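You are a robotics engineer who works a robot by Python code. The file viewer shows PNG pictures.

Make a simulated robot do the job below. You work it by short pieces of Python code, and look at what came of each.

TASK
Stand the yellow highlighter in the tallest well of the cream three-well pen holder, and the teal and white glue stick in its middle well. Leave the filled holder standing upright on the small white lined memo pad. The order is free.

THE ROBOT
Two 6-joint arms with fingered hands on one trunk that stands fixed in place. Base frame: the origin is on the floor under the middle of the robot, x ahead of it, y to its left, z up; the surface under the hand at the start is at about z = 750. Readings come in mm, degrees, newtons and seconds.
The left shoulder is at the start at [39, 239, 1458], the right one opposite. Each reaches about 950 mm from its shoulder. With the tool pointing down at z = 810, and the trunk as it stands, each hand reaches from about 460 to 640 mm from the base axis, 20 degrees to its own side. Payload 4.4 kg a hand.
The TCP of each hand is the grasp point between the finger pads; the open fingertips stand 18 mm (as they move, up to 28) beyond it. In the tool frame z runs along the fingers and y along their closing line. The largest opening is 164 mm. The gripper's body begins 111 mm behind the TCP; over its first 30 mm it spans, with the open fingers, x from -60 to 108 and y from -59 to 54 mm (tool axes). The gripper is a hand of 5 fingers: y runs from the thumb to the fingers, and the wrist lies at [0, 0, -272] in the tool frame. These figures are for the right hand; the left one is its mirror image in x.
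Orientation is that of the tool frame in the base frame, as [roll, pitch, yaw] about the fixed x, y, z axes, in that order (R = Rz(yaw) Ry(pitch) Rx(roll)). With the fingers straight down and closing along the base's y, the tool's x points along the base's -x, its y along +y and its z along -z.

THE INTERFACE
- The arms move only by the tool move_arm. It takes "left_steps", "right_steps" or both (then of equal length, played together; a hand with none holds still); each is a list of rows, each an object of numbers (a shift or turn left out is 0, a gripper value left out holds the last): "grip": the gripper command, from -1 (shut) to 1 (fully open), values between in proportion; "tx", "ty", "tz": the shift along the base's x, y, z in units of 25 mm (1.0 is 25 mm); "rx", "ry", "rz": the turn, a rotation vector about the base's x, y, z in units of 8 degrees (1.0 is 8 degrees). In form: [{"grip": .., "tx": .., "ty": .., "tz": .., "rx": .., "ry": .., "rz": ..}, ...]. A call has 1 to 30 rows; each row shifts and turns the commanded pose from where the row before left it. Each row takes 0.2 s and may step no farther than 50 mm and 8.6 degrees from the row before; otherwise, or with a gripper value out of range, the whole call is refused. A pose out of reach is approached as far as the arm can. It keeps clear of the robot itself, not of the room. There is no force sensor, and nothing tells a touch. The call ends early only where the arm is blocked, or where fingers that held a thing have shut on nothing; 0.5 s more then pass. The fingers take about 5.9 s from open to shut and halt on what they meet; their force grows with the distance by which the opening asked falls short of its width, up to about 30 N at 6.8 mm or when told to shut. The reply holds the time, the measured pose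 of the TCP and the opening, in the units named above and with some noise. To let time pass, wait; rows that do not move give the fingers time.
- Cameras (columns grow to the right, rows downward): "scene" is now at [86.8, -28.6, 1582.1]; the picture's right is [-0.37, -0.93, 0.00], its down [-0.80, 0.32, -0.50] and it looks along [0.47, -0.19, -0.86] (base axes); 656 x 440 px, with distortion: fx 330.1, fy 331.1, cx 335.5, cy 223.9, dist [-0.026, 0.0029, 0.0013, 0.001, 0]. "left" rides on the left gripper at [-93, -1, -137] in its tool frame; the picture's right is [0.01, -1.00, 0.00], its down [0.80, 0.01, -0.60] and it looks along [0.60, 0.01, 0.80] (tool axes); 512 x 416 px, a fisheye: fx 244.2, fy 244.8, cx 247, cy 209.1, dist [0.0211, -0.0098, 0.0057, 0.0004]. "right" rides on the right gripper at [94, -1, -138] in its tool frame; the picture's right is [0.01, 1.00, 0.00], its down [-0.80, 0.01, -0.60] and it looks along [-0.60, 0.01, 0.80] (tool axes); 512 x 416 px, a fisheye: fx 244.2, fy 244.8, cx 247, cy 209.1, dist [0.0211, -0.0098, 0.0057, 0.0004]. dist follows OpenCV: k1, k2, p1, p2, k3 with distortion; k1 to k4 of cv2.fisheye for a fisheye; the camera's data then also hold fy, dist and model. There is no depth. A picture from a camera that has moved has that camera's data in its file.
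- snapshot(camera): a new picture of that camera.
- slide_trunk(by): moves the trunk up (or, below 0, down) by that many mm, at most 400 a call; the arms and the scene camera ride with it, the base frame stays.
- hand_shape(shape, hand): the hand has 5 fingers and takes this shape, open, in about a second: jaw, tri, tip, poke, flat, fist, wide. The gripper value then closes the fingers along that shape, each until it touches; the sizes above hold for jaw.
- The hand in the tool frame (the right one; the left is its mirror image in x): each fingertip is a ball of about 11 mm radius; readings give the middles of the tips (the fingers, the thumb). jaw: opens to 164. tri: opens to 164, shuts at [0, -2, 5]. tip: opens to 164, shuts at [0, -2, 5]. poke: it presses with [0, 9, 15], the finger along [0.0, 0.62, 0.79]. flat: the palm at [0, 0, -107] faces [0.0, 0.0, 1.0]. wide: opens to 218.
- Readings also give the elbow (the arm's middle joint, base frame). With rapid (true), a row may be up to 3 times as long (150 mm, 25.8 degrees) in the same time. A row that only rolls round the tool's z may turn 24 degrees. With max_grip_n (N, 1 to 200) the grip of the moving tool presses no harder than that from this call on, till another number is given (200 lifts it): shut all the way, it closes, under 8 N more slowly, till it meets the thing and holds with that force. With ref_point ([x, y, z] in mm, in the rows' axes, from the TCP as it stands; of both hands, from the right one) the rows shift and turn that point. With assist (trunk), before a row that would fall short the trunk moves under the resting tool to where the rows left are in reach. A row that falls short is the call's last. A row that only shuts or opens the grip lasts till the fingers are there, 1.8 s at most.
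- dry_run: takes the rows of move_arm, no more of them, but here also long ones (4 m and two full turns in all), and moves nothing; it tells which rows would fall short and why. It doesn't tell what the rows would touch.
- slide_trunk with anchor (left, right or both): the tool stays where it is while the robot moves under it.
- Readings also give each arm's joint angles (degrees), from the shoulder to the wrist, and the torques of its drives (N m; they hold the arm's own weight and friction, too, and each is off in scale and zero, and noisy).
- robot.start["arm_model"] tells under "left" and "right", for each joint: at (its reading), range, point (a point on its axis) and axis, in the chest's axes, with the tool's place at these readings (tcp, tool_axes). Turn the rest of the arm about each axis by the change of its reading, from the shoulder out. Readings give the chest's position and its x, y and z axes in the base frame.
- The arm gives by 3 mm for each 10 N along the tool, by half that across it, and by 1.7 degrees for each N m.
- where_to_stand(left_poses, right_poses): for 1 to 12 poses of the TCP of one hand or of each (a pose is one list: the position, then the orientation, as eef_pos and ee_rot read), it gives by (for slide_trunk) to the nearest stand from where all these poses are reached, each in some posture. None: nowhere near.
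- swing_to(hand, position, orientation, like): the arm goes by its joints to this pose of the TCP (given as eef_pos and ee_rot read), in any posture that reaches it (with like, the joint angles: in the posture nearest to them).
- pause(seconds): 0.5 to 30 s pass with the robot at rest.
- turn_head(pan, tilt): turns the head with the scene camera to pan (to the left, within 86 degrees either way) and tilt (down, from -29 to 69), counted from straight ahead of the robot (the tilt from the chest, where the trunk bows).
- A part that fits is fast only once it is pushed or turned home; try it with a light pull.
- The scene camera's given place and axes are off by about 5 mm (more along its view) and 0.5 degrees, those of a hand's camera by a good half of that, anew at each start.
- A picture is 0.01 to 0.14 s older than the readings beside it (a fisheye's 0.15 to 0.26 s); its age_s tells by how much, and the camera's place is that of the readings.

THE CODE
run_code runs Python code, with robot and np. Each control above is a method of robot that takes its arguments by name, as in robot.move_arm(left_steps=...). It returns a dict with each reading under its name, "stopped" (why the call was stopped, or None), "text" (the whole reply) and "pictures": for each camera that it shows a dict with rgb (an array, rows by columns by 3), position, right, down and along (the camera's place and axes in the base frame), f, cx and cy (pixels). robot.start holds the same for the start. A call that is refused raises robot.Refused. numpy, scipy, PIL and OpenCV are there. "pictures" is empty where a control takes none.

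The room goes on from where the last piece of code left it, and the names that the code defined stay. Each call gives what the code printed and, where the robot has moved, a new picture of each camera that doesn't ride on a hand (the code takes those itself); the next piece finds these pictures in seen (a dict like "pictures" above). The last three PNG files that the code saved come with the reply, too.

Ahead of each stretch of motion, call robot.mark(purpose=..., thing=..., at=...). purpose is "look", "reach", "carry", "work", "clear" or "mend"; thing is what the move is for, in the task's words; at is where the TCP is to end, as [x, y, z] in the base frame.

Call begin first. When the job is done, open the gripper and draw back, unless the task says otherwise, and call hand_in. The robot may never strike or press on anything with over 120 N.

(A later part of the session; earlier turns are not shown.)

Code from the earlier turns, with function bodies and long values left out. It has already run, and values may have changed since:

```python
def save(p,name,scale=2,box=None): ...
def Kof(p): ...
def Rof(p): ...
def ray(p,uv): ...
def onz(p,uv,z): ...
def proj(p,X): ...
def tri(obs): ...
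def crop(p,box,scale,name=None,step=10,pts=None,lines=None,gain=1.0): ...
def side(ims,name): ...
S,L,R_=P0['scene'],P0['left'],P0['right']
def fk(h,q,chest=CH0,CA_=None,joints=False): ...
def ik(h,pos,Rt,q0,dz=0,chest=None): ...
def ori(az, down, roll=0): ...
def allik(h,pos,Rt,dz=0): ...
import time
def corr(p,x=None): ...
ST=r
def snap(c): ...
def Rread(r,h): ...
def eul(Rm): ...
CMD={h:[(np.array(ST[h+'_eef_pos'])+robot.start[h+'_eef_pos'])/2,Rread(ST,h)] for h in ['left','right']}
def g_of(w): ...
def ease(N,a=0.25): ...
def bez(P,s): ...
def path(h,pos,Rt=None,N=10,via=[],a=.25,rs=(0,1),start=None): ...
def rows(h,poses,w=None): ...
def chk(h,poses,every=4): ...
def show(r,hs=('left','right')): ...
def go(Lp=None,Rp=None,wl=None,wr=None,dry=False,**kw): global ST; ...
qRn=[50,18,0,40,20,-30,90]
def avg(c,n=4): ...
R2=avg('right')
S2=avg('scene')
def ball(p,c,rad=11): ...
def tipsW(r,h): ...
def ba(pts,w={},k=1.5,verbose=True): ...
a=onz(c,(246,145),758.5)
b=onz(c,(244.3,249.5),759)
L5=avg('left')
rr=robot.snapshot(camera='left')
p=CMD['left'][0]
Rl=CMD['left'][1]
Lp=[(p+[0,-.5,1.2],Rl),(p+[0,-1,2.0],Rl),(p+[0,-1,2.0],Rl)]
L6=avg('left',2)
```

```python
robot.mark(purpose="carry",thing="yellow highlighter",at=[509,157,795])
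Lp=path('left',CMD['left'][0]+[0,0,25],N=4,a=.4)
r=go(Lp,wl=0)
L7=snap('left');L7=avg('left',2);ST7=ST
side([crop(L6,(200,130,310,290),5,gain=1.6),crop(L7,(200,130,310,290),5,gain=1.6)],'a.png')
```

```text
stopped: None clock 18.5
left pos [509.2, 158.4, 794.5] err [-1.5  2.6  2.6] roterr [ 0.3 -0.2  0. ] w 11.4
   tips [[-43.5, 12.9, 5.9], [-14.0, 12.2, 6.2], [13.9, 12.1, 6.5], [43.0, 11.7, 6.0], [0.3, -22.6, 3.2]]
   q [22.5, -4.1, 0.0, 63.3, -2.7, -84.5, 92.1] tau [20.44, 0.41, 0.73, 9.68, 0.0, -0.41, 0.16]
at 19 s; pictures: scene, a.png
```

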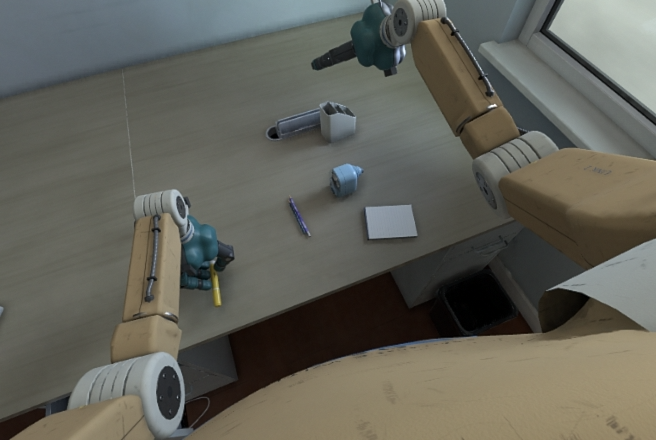

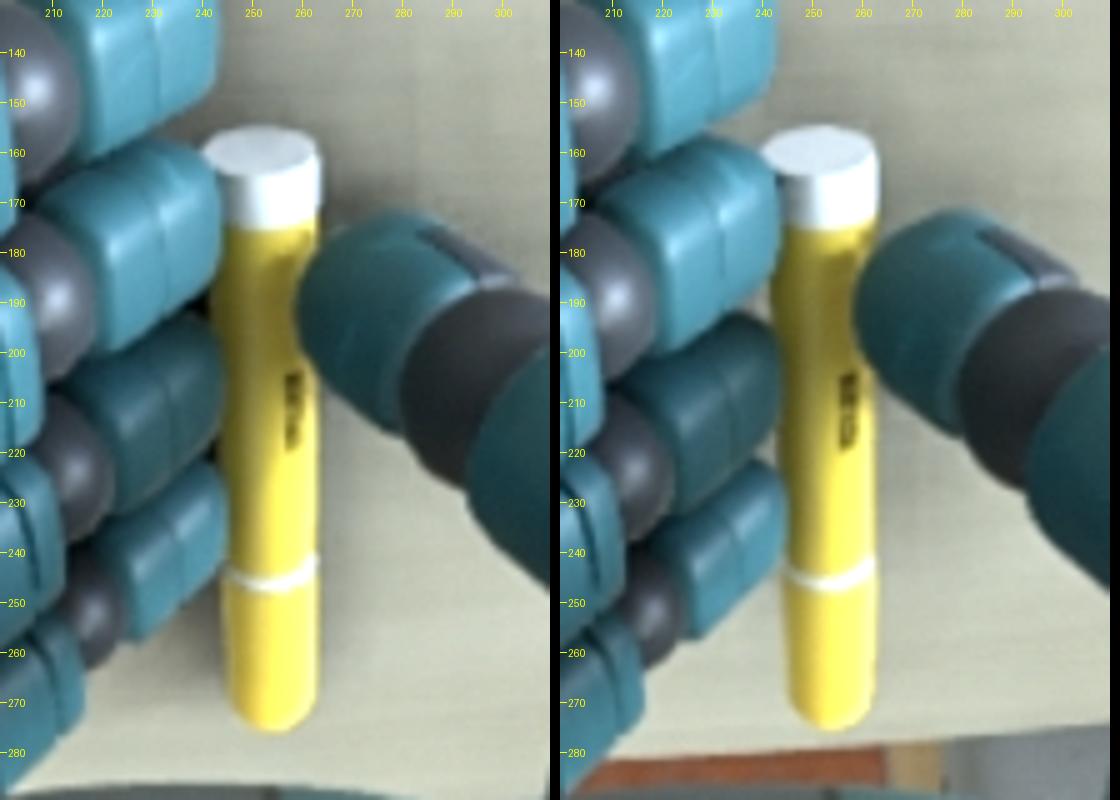

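```python
def Hf(c,az):
    a=np.radians(az); v=np.array([np.cos(a),np.sin(a),0]); u=np.array([-np.sin(a),np.cos(a),0]); return np.array(c,float),np.stack([v,u,[0,0,1]],1)  # coords (v,u,w)
HD=dict(V=31.,U=50.,u1=16.6,h=119.,h0=73.,r=6.)
def hrim(u,D=HD): return np.where(u>=D['u1'],D['h'],D['h']+(u-D['u1'])*(D['h']-D['h0'])/(D['u1']+D['U']))
def outline(D=HD):
    o=[]
    for (sv,su,a0) in [(1,1,0),(-1,1,90),(-1,-1,180),(1,-1,270)]:
        for t in np.radians(np.linspace(a0,a0+90,6)): o.append([sv*(D['V']-D['r'])+D['r']*np.cos(t),su*(D['U']-D['r'])+D['r']*np.sin(t)])
        if a0==90: o+=[[-D['V'],D['u1']],[-D['V'],-D['u1']]]
        if a0==270: o+=[[D['V'],-D['u1']],[D['V'],D['u1']]]
    return np.array(o+[o[0]])
def dens(Pl,st=4):
    out=[Pl[0]]
    for a,b in zip(Pl[:-1],Pl[1:]):
        n=max(1,int(np.linalg.norm(b-a)/st)); out+=[a+(b-a)*(i+1)/n for i in range(n)]
    return np.array(out)
def hlines(H,D=HD):
    o=outline(D); Ls=[np.c_[o,hrim(o[:,1],D)],np.c_[o,np.zeros(len(o))]]
    for u in (D['u1'],-D['u1']): Ls.append(np.array([[-D['V'],u,hrim(u,D)],[D['V'],u,hrim(u,D)]],float))
    return [H[0]+dens(l)@H[1].T for l in Ls]
H0=Hf([864.8,-341.1,750.5],7.3)
side([crop(R2,(200,160,285,230),9,lines=[proj(corr(R2),l) for l in hlines(H0)]),crop(R_,(215,205,290,280),8,lines=[proj(corr(R_),l) for l in hlines(H0)]),crop(S2,(312,95,365,148),8,gain=1.5,lines=[proj(corr(S2),l) for l in hlines(H0)])],'a.png')
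def handS(h,pos,Rm,w):
    sp=[]
    def seg(a,b,r0,r1,n=6):
        for t in np.linspace(0,1,n): sp.append(list(np.array(a)*(1-t)+np.array(b)*t)+[r0*(1-t)+r1*t])
    for x in (43,14,-14,-43):
        seg([x,w/2+11,6],[x,62+w*.1,-35],11,14); seg([x,62+w*.1,-35],[x,32,-105],14,17)
    seg([0,-w/2-14,3],[0,-72-w*.05,-45],14,18); seg([0,-72-w*.05,-45],[0,-35,-115],18,24)
    for x in (-38,-13,13,38):
        for y in (-30,0,28): seg([x,y,-133],[x,y,-150],26,26,2)
    seg([94,0,-138],[110,0,-160],18,20,3); seg([100,0,-170],[30,0,-200],14,14)
    seg([0,0,-180],[0,0,-272],38,50)
    sp=np.array(sp,float)
    if h=='left': sp[:,0]*=-1
    return np.c_[pos+sp[:,:3]@Rm.T,sp[:,3]]
def clr(A,B): return (np.linalg.norm(A[:,None,:3]-B[None,:,:3],axis=2)-A[:,None,3]-B[None,:,3]).min()
def hpts(H):
    P=np.vstack(hlines(H)); return np.c_[P,np.ones(len(P))]
PIT=37
def rgrasp(H):
    Rm=H[1]@ori(0,PIT,180); return H[0]+H[1]@np.array([-3,0,54.])-6*Rm[:,2],Rm
print(rgrasp(H0)[0],[ (dz,ik('right',rgrasp(H0)[0]-[8,-2,-4],rgrasp(H0)[1],qRn,dz)) for dz in (-190,-210)])
for cx,cy in [(560,-10),(600,-10),(630,-10),(600,30)]:
  for aR,aL in [(60,-70),(70,-80),(80,-80),(75,-90)]:
    H=Hf([cx,cy,775],aR); pr,Rr=rgrasp(H); qr,er=ik('right',pr-[8,-2,-4],Rr,qRn,-210); RS=handS('right',pr,Rr,102)
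    Rl=ori(aL,0); pl=H[0]+H[1]@[5,33,119+3+55]-Rl@[0,-5,12]; ql,el=ik('left',pl-[8,-2,-6],Rl,[5,5,0,100,70,-60,20],-210); LS=handS('left',pl,Rl,30)
    Rg=ori(aL,65); pg=H[0]+H[1]@[3,0,133]-Rg@[0,0,5]; qg,eg=ik('left',pg-[8,-2,-6],Rg,[25,0,0,100,20,-90,40],-210); GS=handS('left',pg,Rg,30)
    print((cx,cy,aR,aL),'R',qr.round(),round(er),'\n    hl',ql.round(),round(el),round(clr(LS,RS)),round(clr(LS,hpts(H)),1),'glue',qg.round(),round(eg),round(clr(GS,RS)),round(clr(GS,hpts(H)),1))
```

```text
[ 857.1 -342.1  808.1] [(-190, (array([ 48.9,  20.4,   0. ,  28.1,  43.6, -28.4,  60.2]), np.float64(9.55615103785935e-13))), (-210, (array([ 46.9,  21. ,   0. ,  35.4,  38.7, -32.7,  66.4]), np.float64(1.4999154938867467e-12)))]
(560, -10, 60, -70) R [ 13.  -3.   0. 101.  40. -81.  39.] 0 
    hl [  9.  10.   0.  97.  93. -67.  17.] 0 48 3.1 glue [  38.   -8.    0.   95.   19. -115.   45.] 1 11 1.0
(560, -10, 70, -80) R [ 18.   2.   0.  94.  50. -84.  33.] 0 
    hl [ 16.  12.   0.  88.  99. -76.  14.] 0 57 4.8 glue [  40.   -5.    0.   91.   25. -115.   38.] 5 2 3.2
(560, -10, 80, -80) R [ 24.   6.   0.  86.  57. -88.  25.] 0 
    hl [ 16.  11.   0.  88.  98. -76.  14.] 0 53 6.5 glue [  40.   -5.    0.   91.   25. -115.   38.] 6 -3 4.2
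(560, -10, 75, -90) R [ 21.   4.   0.  90.  53. -86.  29.] 0 
    hl [ 24.  13.   0.  76. 102. -86.  10.] 0 49 7.2 glue [  43.   -3.    0.   85.   30. -115.   29.] 10 -4 4.7
(600, -10, 60, -70) R [ 19.   0.   0.  93.  43. -77.  39.] 0 
    hl [ 16.  11.   0.  89.  95. -66.  15.] 0 48 3.1 glue [  43.   -5.    0.   86.   23. -110.   46.] 0 11 1.0
(600, -10, 70, -80) R [ 24.   4.   0.  86.  52. -81.  31.] 0 
    hl [ 23.  12.   0.  78. 100. -76.  11.] 0 57 4.8 glue [  46.   -3.    0.   81.   28. -111.   37.] 0 2 3.2
(600, -10, 80, -80) R [ 30.   7.   0.  76.  58. -86.  22.] 0 
    hl [ 22.  12.   0.  79. 100. -76.  11.] 0 53 6.5 glue [  46.   -3.    0.   81.   28. -111.   37.] 0 -3 4.2
(600, -10, 75, -90) R [ 27.   6.   0.  81.  55. -83.  27.] 0 
    hl [ 31.  13.   0.  65. 103. -87.   5.] 0 49 7.2 glue [  49.   -1.    0.   75.   32. -112.   28.] 0 -4 4.7
(630, -10, 60, -70) R [ 24.   2.   0.  87.  44. -75.  39.] 0 
    hl [ 20.  11.   0.  82.  97. -66.  13.] 0 48 3.1 glue [  48.   -2.    0.   78.   25. -106.   45.] 0 11 1.0
(630, -10, 70, -80) R [ 29.   5.   0.  78.  53. -79.  30.] 0 
    hl [ 28.  13.   0.  71. 102. -76.   8.] 0 57 4.8 glue [  50.   -1.    0.   72.   30. -107.   36.] 0 2 3.2
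(630, -10, 80, -80) R [ 35.   8.   0.  67.  60. -83.  19.] 0 
    hl [ 27.  12.   0.  71. 101. -76.   8.] 0 53 6.5 glue [  50.   -1.    0.   72.   29. -107.   36.] 0 -3 4.2
(630, -10, 75, -90) R [ 32.   7.   0.  73.  57. -81.  25.] 0 
    hl [ 37.  13.   0.  55. 104. -87.   1.] 0 49 7.2 glue [  54.    1.    0.   66.   33. -107.   26.] 0 -4 4.7
(600, 30, 60, -70) R [ 20.  -6.   0.  92.  37. -77.  39.] 0 
    hl [ 15.  16.   0.  88. 101. -67.  13.] 0 48 3.1 glue [  42.    0.    0.   88.   28. -111.   46.] 0 11 1.0
(600, 30, 70, -80) R [ 25.  -1.   0.  85.  46. -81.  32.] 0 
    hl [ 22.  17.   0.  77. 105. -77.   9.] 0 57 4.8 glue [  44.    2.    0.   83.   32. -112.   37.] 0 2 3.2
(600, 30, 80, -80) R [ 31.   2.   0.  75.  54. -85.  23.] 0 
    hl [ 22.  17.   0.  78. 105. -77.  10.] 0 53 6.5 glue [  44.    2.    0.   83.   32. -112.   37.] 0 -3 4.2
(600, 30, 75, -90) R [ 28.   1.   0.  80.  50. -83.  28.] 0 
    hl [ 31.  17.   0.  64. 107. -89.   4.] 0 49 7.2 glue [  47.    4.    0.   78.   35. -113.   27.] 0 -4 4.7
at 19 s; pictures: a.png
```

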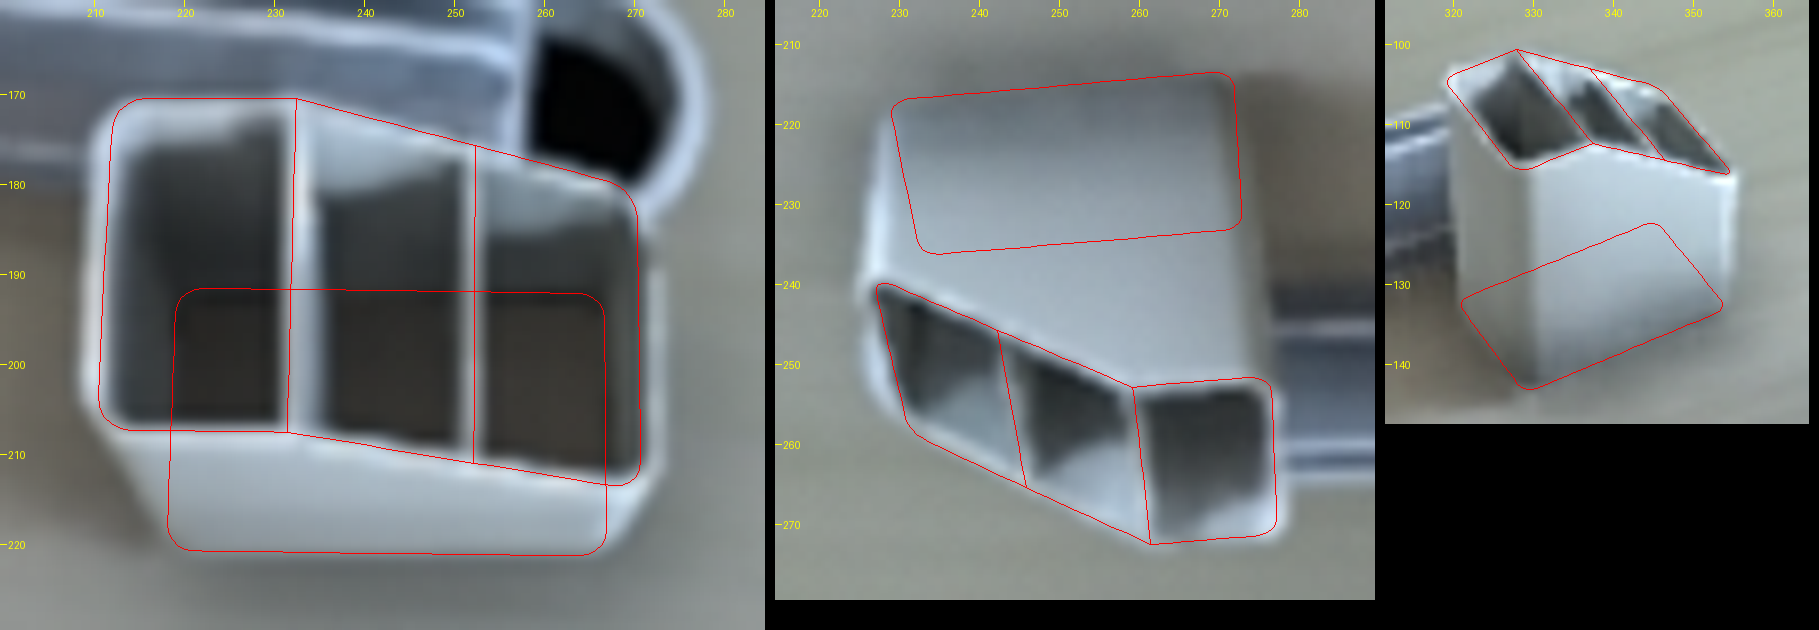

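```python
HD.update(U=53.,V=31.5,h0=74.)
for cx,cy in [(590,-10)]:
  for aR,aL in [(60,-70),(70,-80),(80,-85)]:
   for th in (40,50,55,60):
    H=Hf([cx,cy,775],aR); pr,Rr=rgrasp(H); RS=handS('right',pr,Rr,106)
    Rg=ori(aL,th); pg=H[0]+H[1]@[10,0,133]-Rg@[0,0,5]; qg,eg=ik('left',pg-[8,-2,-6],Rg,[25,0,0,100,20,-90,40],-200); GS=handS('left',pg,Rg,30)
    Dm=np.linalg.norm(GS[:,None,:3]-RS[None,:,:3],axis=2)-GS[:,None,3]-RS[None,:,3]; i,j=np.unravel_index(Dm.argmin(),Dm.shape)
    print((aR,aL,th),'glue',qg.round(),round(eg),round(clr(GS,RS)),round(clr(GS,hpts(H)),1),(GS[i,:3]-pg)@Rg,(RS[j,:3]-pr)@Rr)
def drawS(p,Sp): return [ball(corr(p),s[:3],s[3]) for s in Sp]
R7=avg('right',2); S7=avg('scene',2)
st=robot.start
side([crop(S,(335,20,460,160),5,gain=1.6),crop(S,(335,20,460,160),5,gain=1.6,lines=drawS(S,handS('right',np.array(st['right_eef_pos']),Rread(st,'right'),164)))],'a.png')
side([crop(S7,(120,180,250,320),5,gain=1.8),crop(S7,(120,180,250,320),5,gain=1.8,lines=drawS(S7,handS('left',np.array(ST['left_eef_pos']),Rread(ST,'left'),12)))],'b.png')
```

```text
(60, -70, 40) glue [ 29.   4.   0.  94.  48. -90.  42.] 0 33 0.6 [-43.  26.   6.] [ 43.   56.4 -63. ]
(60, -70, 50) glue [ 34.   0.   0.  93.  38. -99.  45.] 0 26 0.8 [-43.  26.   6.] [ 43.   56.4 -63. ]
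(60, -70, 55) glue [  36.   -1.    0.   91.   32. -103.   45.] 0 23 0.9 [-43.  26.   6.] [ 43.   56.4 -63. ]
(60, -70, 60) glue [  39.   -3.    0.   90.   27. -107.   45.] 0 20 1.0 [-43.  26.   6.] [ 43.   56.4 -63. ]
(70, -80, 40) glue [ 33.   6.   0.  86.  55. -93.  33.] 0 24 2.9 [-43.  26.   6.] [ 43.   48.2 -77. ]
(70, -80, 50) glue [  37.    3.    0.   86.   44. -101.   36.] 0 17 3.1 [-43.  26.   6.] [ 43.   56.4 -63. ]
(70, -80, 55) glue [  39.    1.    0.   85.   39. -105.   37.] 0 13 3.1 [-43.  26.   6.] [ 43.   56.4 -63. ]
(70, -80, 60) glue [  42.   -1.    0.   84.   33. -108.   37.] 0 10 3.2 [-43.  26.   6.] [ 43.   56.4 -63. ]
(80, -85, 40) glue [ 36.   7.   0.  81.  58. -95.  29.] 0 18 -0.5 [-43.  26.   6.] [ 43.   48.2 -77. ]
(80, -85, 50) glue [  39.    4.    0.   83.   47. -102.   32.] 0 11 4.5 [-43.  26.   6.] [ 43.   48.2 -77. ]
(80, -85, 55) glue [  41.    2.    0.   82.   41. -106.   33.] 0 8 4.6 [-43.  26.   6.] [ 43.   48.2 -77. ]
(80, -85, 60) glue [  43.    0.    0.   82.   35. -109.   33.] 0 4 4.6 [-43.  26.   6.] [ 43.   48.2 -77. ]
at 19 s; pictures: a.png, b.png
```

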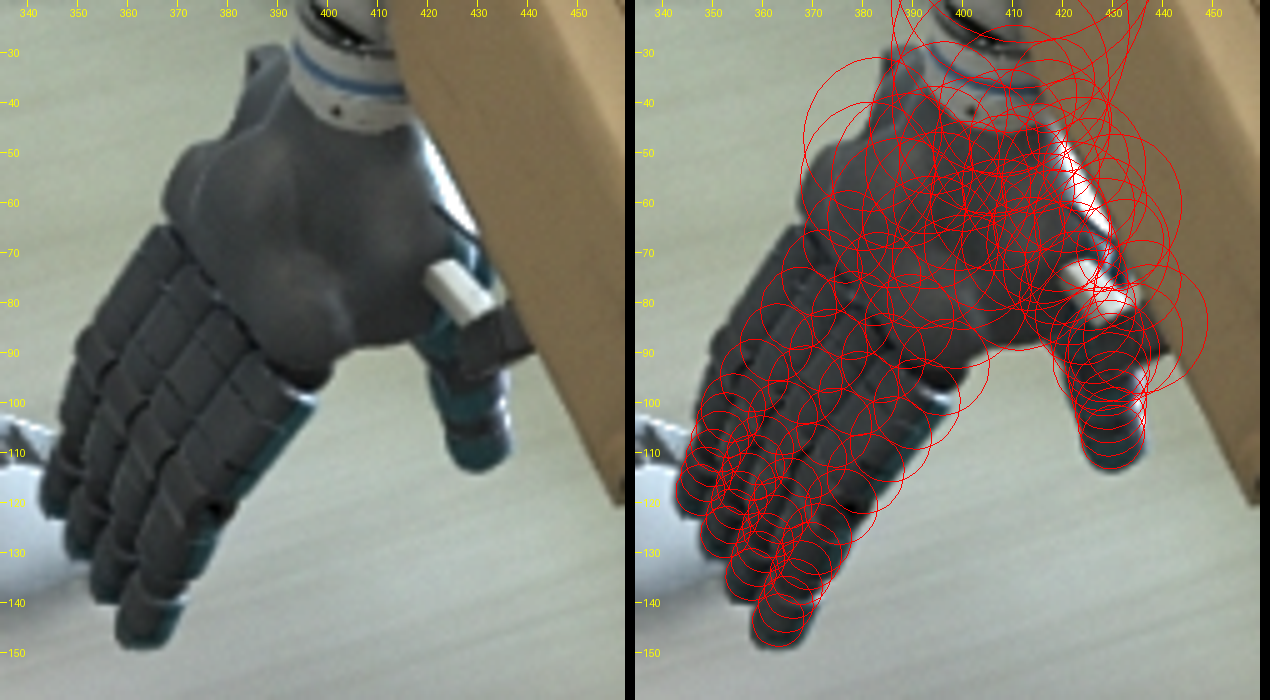

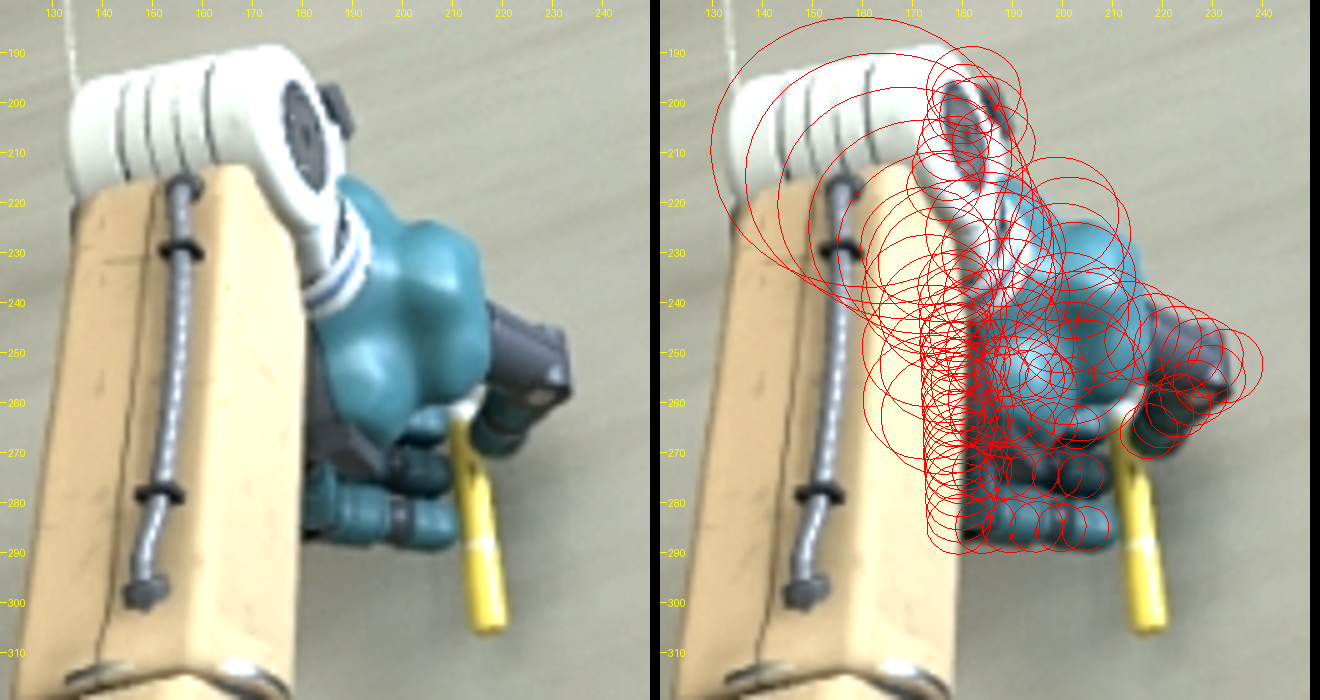

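```python
Lp=path('left',[535,100,1015],ori(-68,0),20,via=[[512,150,930]],a=.25)
chk('left',Lp,4)
q=[10,10,0,90,100,-60,10]
for dz in (0,-100,-200): print(ik('left',Lp[-1][0]-[8,-2,-6],Lp[-1][1],q,dz))
dr=robot.dry_run(left_steps=rows('left',Lp,0)); print(dr['text'])
if 'every row is in reach' in dr['text']:
    robot.mark(purpose="carry",thing="yellow highlighter",at=[535,100,1015])
    r=go(Lp,wl=0)
    L8=snap('left');L8=avg('left',2);ST8=ST;S8=avg('scene',2)
    save(L8,'a.png',2)
```

```text
left 0 [510.7 155.7 793.8] [ 22.9  -4.1   0.   62.6  -2.2 -84.2  91.9] 0.0
left 4 [511.7 152.6 836.5] [ 12.1  -2.3   0.   83.1   7.5 -82.4  79.4] 0.0
left 8 [515.9 142.5 901.6] [  2.2   5.8   0.   96.3  35.7 -70.9  60.4] 0.0
left 12 [523.2 126.  959.2] [  0.2  13.4   0.   91.1  72.7 -60.1  29.8] 0.0
left 16 [ 532.3  105.8 1004.6] [  6.8  15.    0.   74.2 103.6 -66.9  -4.8] 0.0
left 19 [ 535.  100. 1015.] [  9.8  14.7   0.   68.1 109.2 -71.2 -12.6] 0.0
(array([  9.3,  15. ,   0. ,  69. , 109.3, -71.1, -12. ]), np.float64(3.3422252500374453e-12))
(array([  7.1,  18.8,   0. ,  88.8, 106.4, -66.4,   6.2]), np.float64(1.788560349028991e-13))
(array([  9.2,  24.6,   0. , 102.6, 104.8, -61.7,  23.1]), np.float64(2.972630978590728e-13))
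every row is in reach
left fingertips at the last pose, as now bent (base frame): [[546.0, 101.0, 1060.0], [546.0, 101.0, 1031.0], [546.0, 100.0, 1003.0], [546.0, 100.0, 974.0], [512.0, 90.0, 1017.0]]
stopped: None clock 22.9
left pos [533.0, 102.9, 1017.9] err [-2.   2.9  2.9] roterr [-0.4  0.1  0. ] w 10.3
   tips [[-43.5, 12.9, 5.9], [-14.0, 12.2, 6.2], [13.9, 12.1, 6.5], [43.0, 11.7, 6.0], [0.3, -22.6, 3.2]]
   q [9.4, 15.0, 0.0, 68.7, 109.9, -71.2, -12.6] tau [15.81, 5.04, 0.83, 9.73, 2.34, -0.81, 0.04]
at 23 s; pictures: scene, a.png
```

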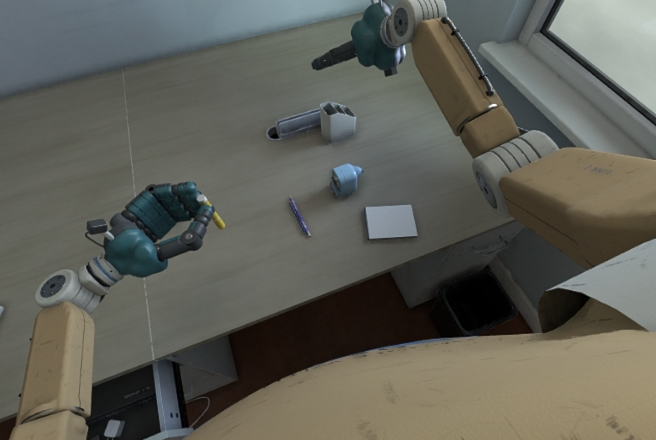

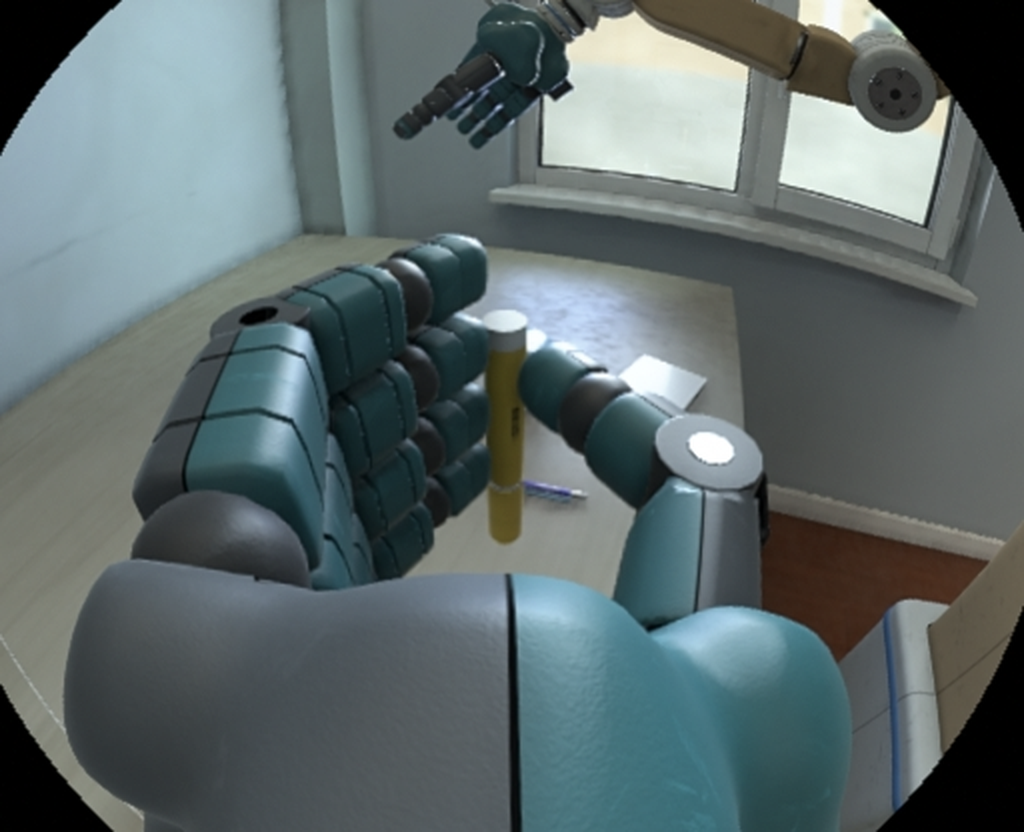

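```python
side([crop(L6,(225,145,285,285),7,gain=1.3),crop(L7,(225,145,285,285),7,gain=1.3),crop(L8,(225,145,285,285),7,gain=1.7)],'a.png')
R8=avg('right',2)
side([crop(S8,(170,170,245,245),9,gain=1.5),crop(R8,(0,200,120,416),4)],'b.png')
print(ST['text'])
```

```text
clock: 22.9
left_eef_pos: [533.0, 102.9, 1017.9]
left_ee_rot: [-36.6, 89.6, -104.6]
left_grip_width: 10.3
left_shape: tip
left_fingertips: [[-43.5, 12.9, 5.9], [-14.0, 12.2, 6.2], [13.9, 12.1, 6.5], [43.0, 11.7, 6.0], [0.3, -22.6, 3.2]]
left_joint angles: [9.4, 15.0, 0.0, 68.7, 109.9, -71.2, -12.6]
left_joint torques: [15.81, 5.04, 0.83, 9.73, 2.34, -0.81, 0.04]
left_elbow: [109.9, 330.7, 1116.4]
right_eef_pos: [791.9, -351.5, 1086.2]
right_ee_rot: [180.0, -49.9, 7.3]
right_grip_width: 163.9
right_shape: jaw
right_fingertips: [[42.9, 93.6, 6.7], [13.8, 92.5, 7.0], [-13.7, 92.7, 6.9], [-43.5, 93.4, 7.3], [0.0, -96.4, 4.0]]
right_joint angles: [34.5, 26.1, 0.0, 70.2, 30.8, -55.1, 83.1]
right_joint torques: [24.26, 11.57, -1.06, 11.16, 0.12, 1.79, -0.26]
right_elbow: [255.7, -374.2, 1208.5]
left joints allow a turn about the tool's z of: [160.0, -180.0]
trunk travel left (down, up): [-698.0, 43.0]
chest position: [9.5, -0.9, 1445.5]
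chest axes: [[1.0, 0.0, -0.0068], [0.0, 1.0, 0.0006], [0.0068, -0.0006, 1.0]]
head pan, tilt: [-21.8, 59.4]
at 23 s; pictures: a.png, b.png
```

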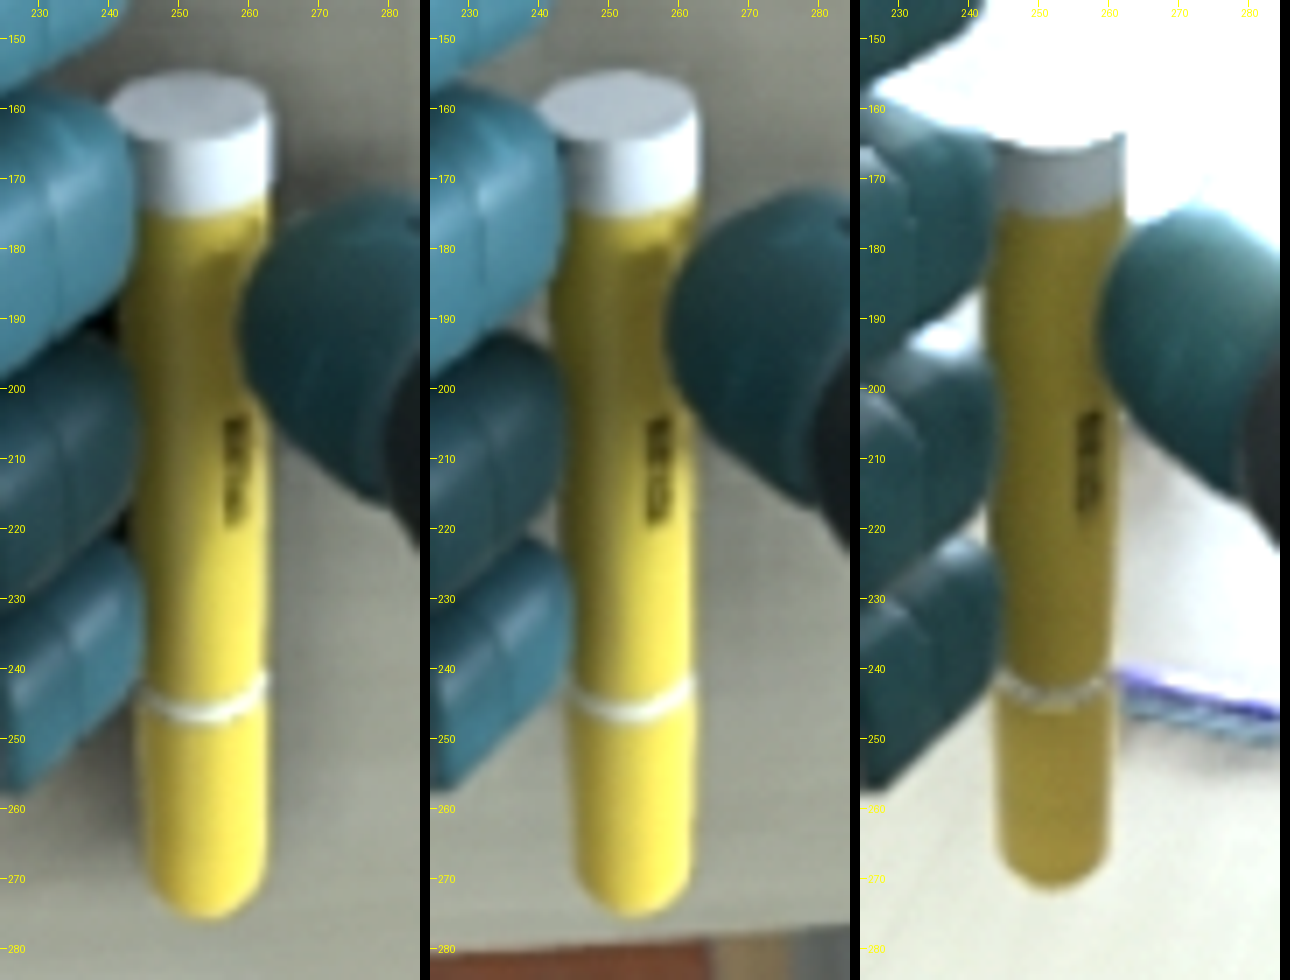

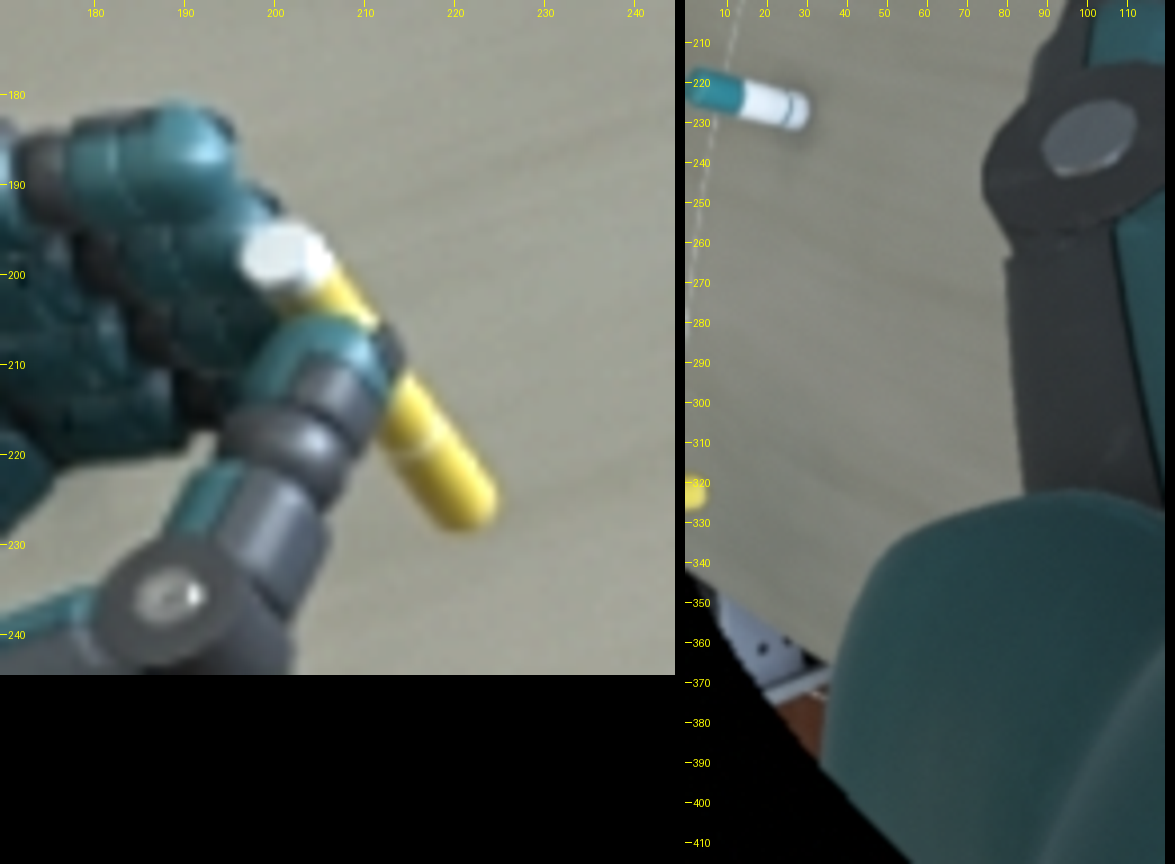

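```python
def pen_end(p):
    a=p['rgb'].astype(float); y=(a[...,0]+a[...,1])/2-a[...,2]; y=y/np.maximum(a.sum(2),1)
    row=y[258:264,232:275].mean(0); m=np.clip(row-np.median(np.r_[row[-6:]]),0,None); m=m*(m>m.max()*.3); uc=232+(m*np.arange(len(m))).sum()/m.sum()
    u=int(round(uc)); col=a[255:284,u-2:u+3,2].mean(1); lo,hi=col[2:6].mean(),col[-4:].mean(); f=(col-lo)/(hi-lo); i=np.argmax(f>.5)
    return round(uc,2),round(255+i-1+(.5-f[i-1])/(f[i]-f[i-1]),2)
print([pen_end(p) for p in (L6,L7,L8,avg('left',3))])
ST=robot.pause(seconds=1.0); show(ST,['left'])
L9=avg('left',3); print(pen_end(L9))
```

```text
[(np.float64(253.73), np.float64(275.21)), (np.float64(253.41), np.float64(279.8)), (np.float64(252.08), np.float64(271.43)), (np.float64(252.09), np.float64(271.42))]
stopped: None clock 23.9
left pos [532.8, 103.1, 1017.5] err [-2.2  3.1  2.5] roterr [-0.4  0.2  0.1] w 10.3
   tips [[-43.5, 12.9, 5.9], [-14.0, 12.2, 6.2], [13.9, 12.1, 6.5], [43.0, 11.7, 6.0], [0.3, -22.6, 3.2]]
   q [9.3, 15.0, 0.0, 68.7, 109.8, -71.2, -12.5] tau [16.48, 5.47, 1.05, 9.53, 2.35, -1.05, 0.0]
(np.float64(252.07), np.float64(271.42))
at 24 s; pictures: scene
```

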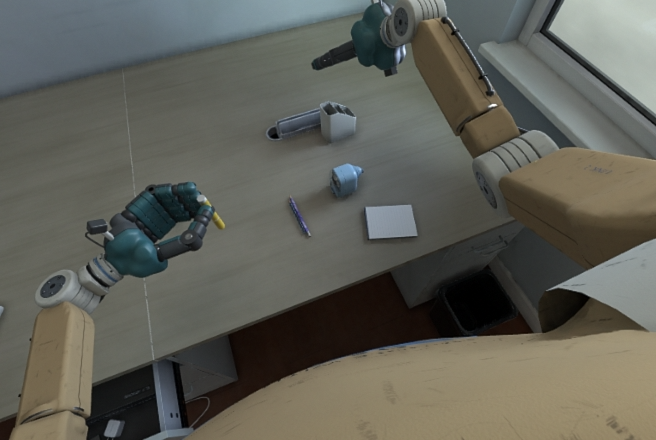

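```python
robot.mark(purpose="reach",thing="cream three-well pen holder",at=[792,-352,886])
ST=robot.slide_trunk(by=-200,anchor='left')
CMD['right'][0]=CMD['right'][0]+[0,0,-200]
show(ST); print(ST['chest position'])
L10=snap('left');L10=avg('left',2);R10=avg('right');S10=avg('scene');ST10=ST; print(pen_end(L10))
crop(R10,(120,40,400,300),4,'a.png',lines=[proj(corr(R10),l) for l in hlines(H0)],step=20)
```

```text
stopped: None clock 27.5
left pos [532.7, 103.3, 1018.4] err [-2.3  3.3  3.4] roterr [-0.4 -0.2  0. ] w 10.5
   tips [[-43.5, 12.9, 5.9], [-14.0, 12.2, 6.2], [13.9, 12.1, 6.5], [43.0, 11.7, 6.0], [0.3, -22.6, 3.2]]
   q [9.3, 25.1, 0.0, 103.6, 105.8, -60.9, 22.3] tau [15.53, 6.67, 1.44, 9.67, 2.38, 0.75, -0.01]
right pos [793.2, -351.2, 886.6] err [-1.8  2.8  1.6] roterr [ 0. -0. -0.] w 163.9
   tips [[42.9, 93.6, 6.7], [13.8, 92.5, 7.0], [-13.7, 92.7, 6.9], [-43.5, 93.4, 7.3], [0.0, -96.4, 4.0]]
   q [34.9, 26.7, 0.0, 71.5, 30.9, -55.5, 83.7] tau [23.53, 10.48, -1.31, 9.98, 0.05, 1.94, -0.22]
[12.7, -1.2, 1246.1]
(np.float64(252.05), np.float64(271.36))
at 28 s; pictures: scene, a.png
```

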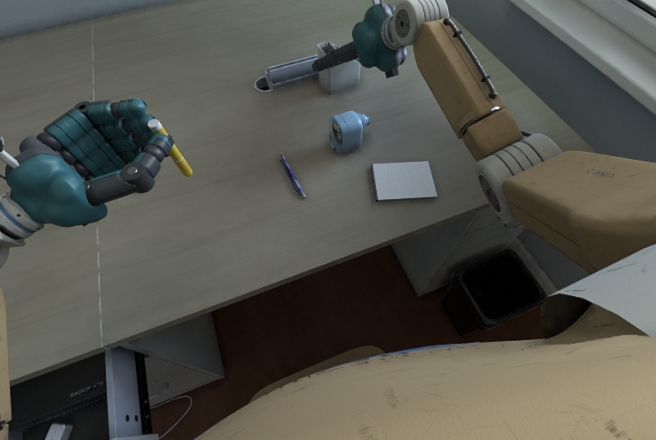

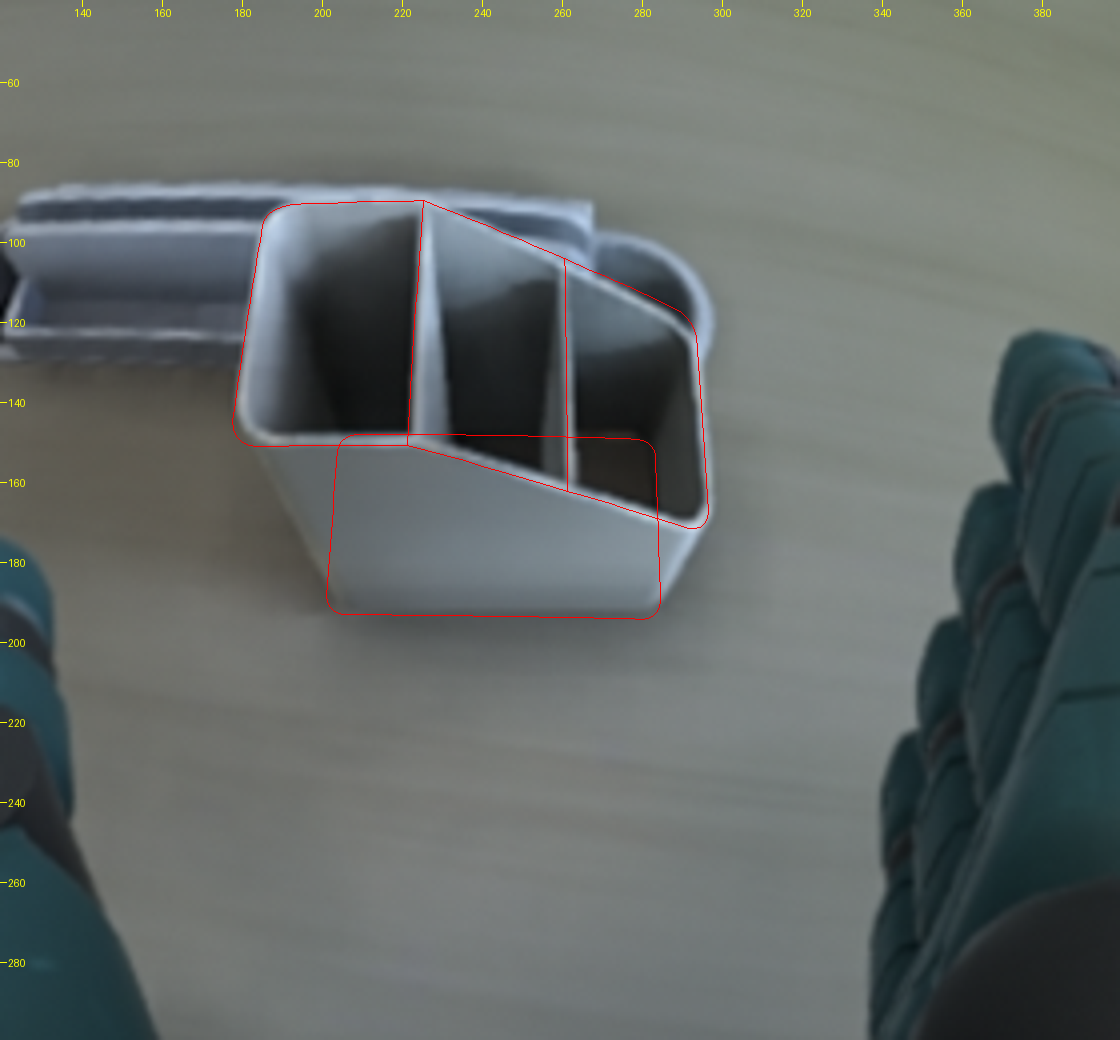

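```python
def rgrasp(H):
    Rm=H[1]@ori(0,PIT,180); return H[0]+H[1]@np.array([-5,0,54.])-6*Rm[:,2],Rm
H0=Hf([864.8,-341.3,751],7.5)
pg,Rg=rgrasp(H0)
def err(h): return np.array(ST[h+'_eef_pos'])-CMD[h][0]
Rp=path('right',pg-err('right'),Rg,10,via=[pg+[-35,-4,35]],a=.35)
chk('right',Rp,5)
dr=robot.dry_run(right_steps=rows('right',Rp,132)); print(dr['text'])
if 'every row is in reach' in dr['text']:
    robot.mark(purpose="reach",thing="cream three-well pen holder",at=pg.tolist())
    r=go(None,Rp,wr=132)
    R11=snap('right');R11=avg('right',2);ST11=ST
    crop(R11,(80,30,440,300),3,'a.png',lines=[proj(corr(R11),l) for l in hlines(H0)],step=20,gain=1.2)
    print((tipsW(ST,'right')-H0[0])@H0[1])
```

```text
right 0 [ 796.1 -353.7  883.2] [ 36.2  26.9   0.   69.2  31.7 -56.2  82.9] 0.0
right 5 [ 832.7 -347.   833.1] [ 41.3  23.3   0.   51.4  33.6 -43.   74.9] 0.0
right 9 [ 856.9 -345.4  807. ] [ 48.2  21.8   0.   33.7  40.5 -32.9  64.6] 0.0
every row is in reach
right fingertips at the last pose, as now bent (base frame): [[898.0, -432.0, 838.0], [881.0, -435.0, 815.0], [864.0, -437.0, 792.0], [846.0, -439.0, 769.0], [845.0, -249.0, 805.0]]
stopped: None clock 30.8
right pos [853.0, -345.1, 807.3] err [-3.9  0.3  0.3] roterr [ 0.1 -0.1  0.1] w 132.6
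   tips [[43.2, 76.9, 6.8], [13.9, 76.3, 7.8], [-14.2, 77.0, 7.2], [-43.2, 77.6, 7.1], [0.3, -80.2, 2.8]]
   q [46.6, 21.6, 0.0, 36.1, 40.7, -31.9, 64.7] tau [28.07, 10.28, -0.84, 10.85, 0.45, 1.87, -0.33]
[[ 19.3 -79.2  86.6]
 [  2.5 -78.5  62.6]
 [-14.9 -79.2  40.5]
 [-32.4 -79.8  17.3]
 [ -9.9  78.   55. ]]
at 31 s; pictures: scene, a.png
```

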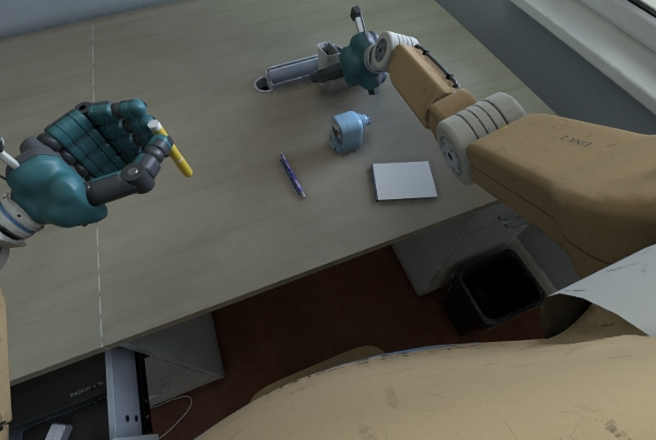

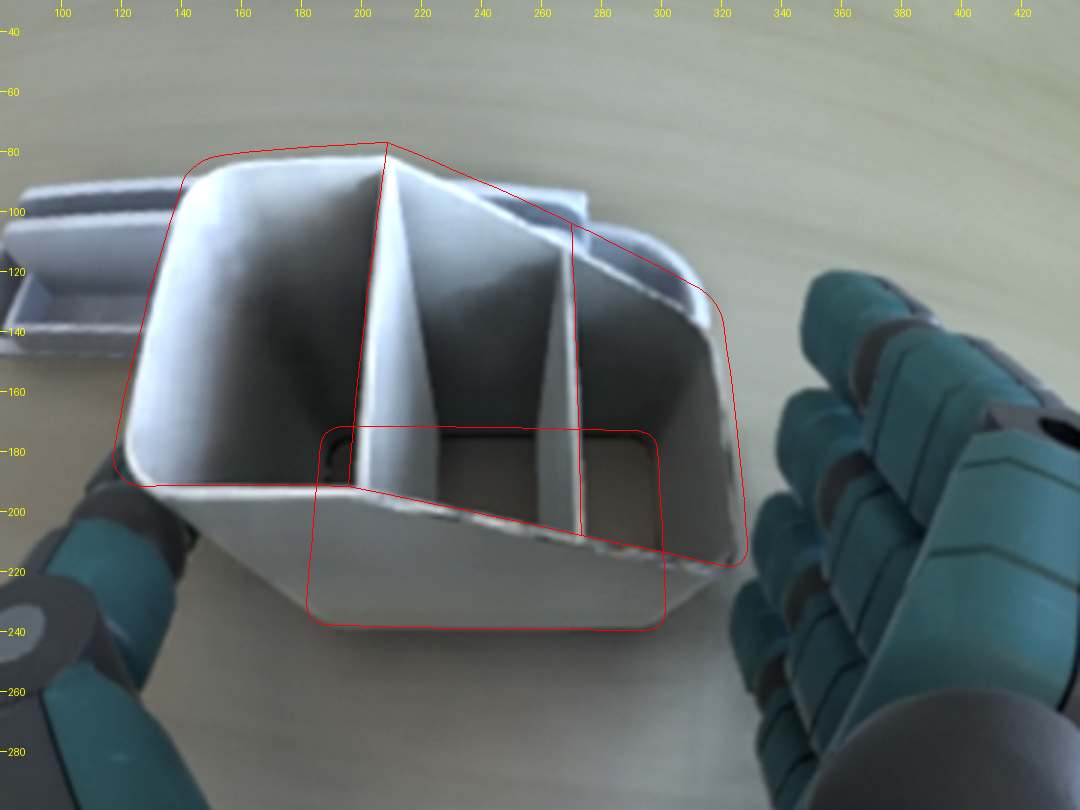

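```python
crop(R11,(110,70,340,250),6,'a.png',gain=1.1)
crop(R10,(170,80,305,200),9,'b.png',gain=1.3)
```

```text
at 31 s; pictures: a.png, b.png
```

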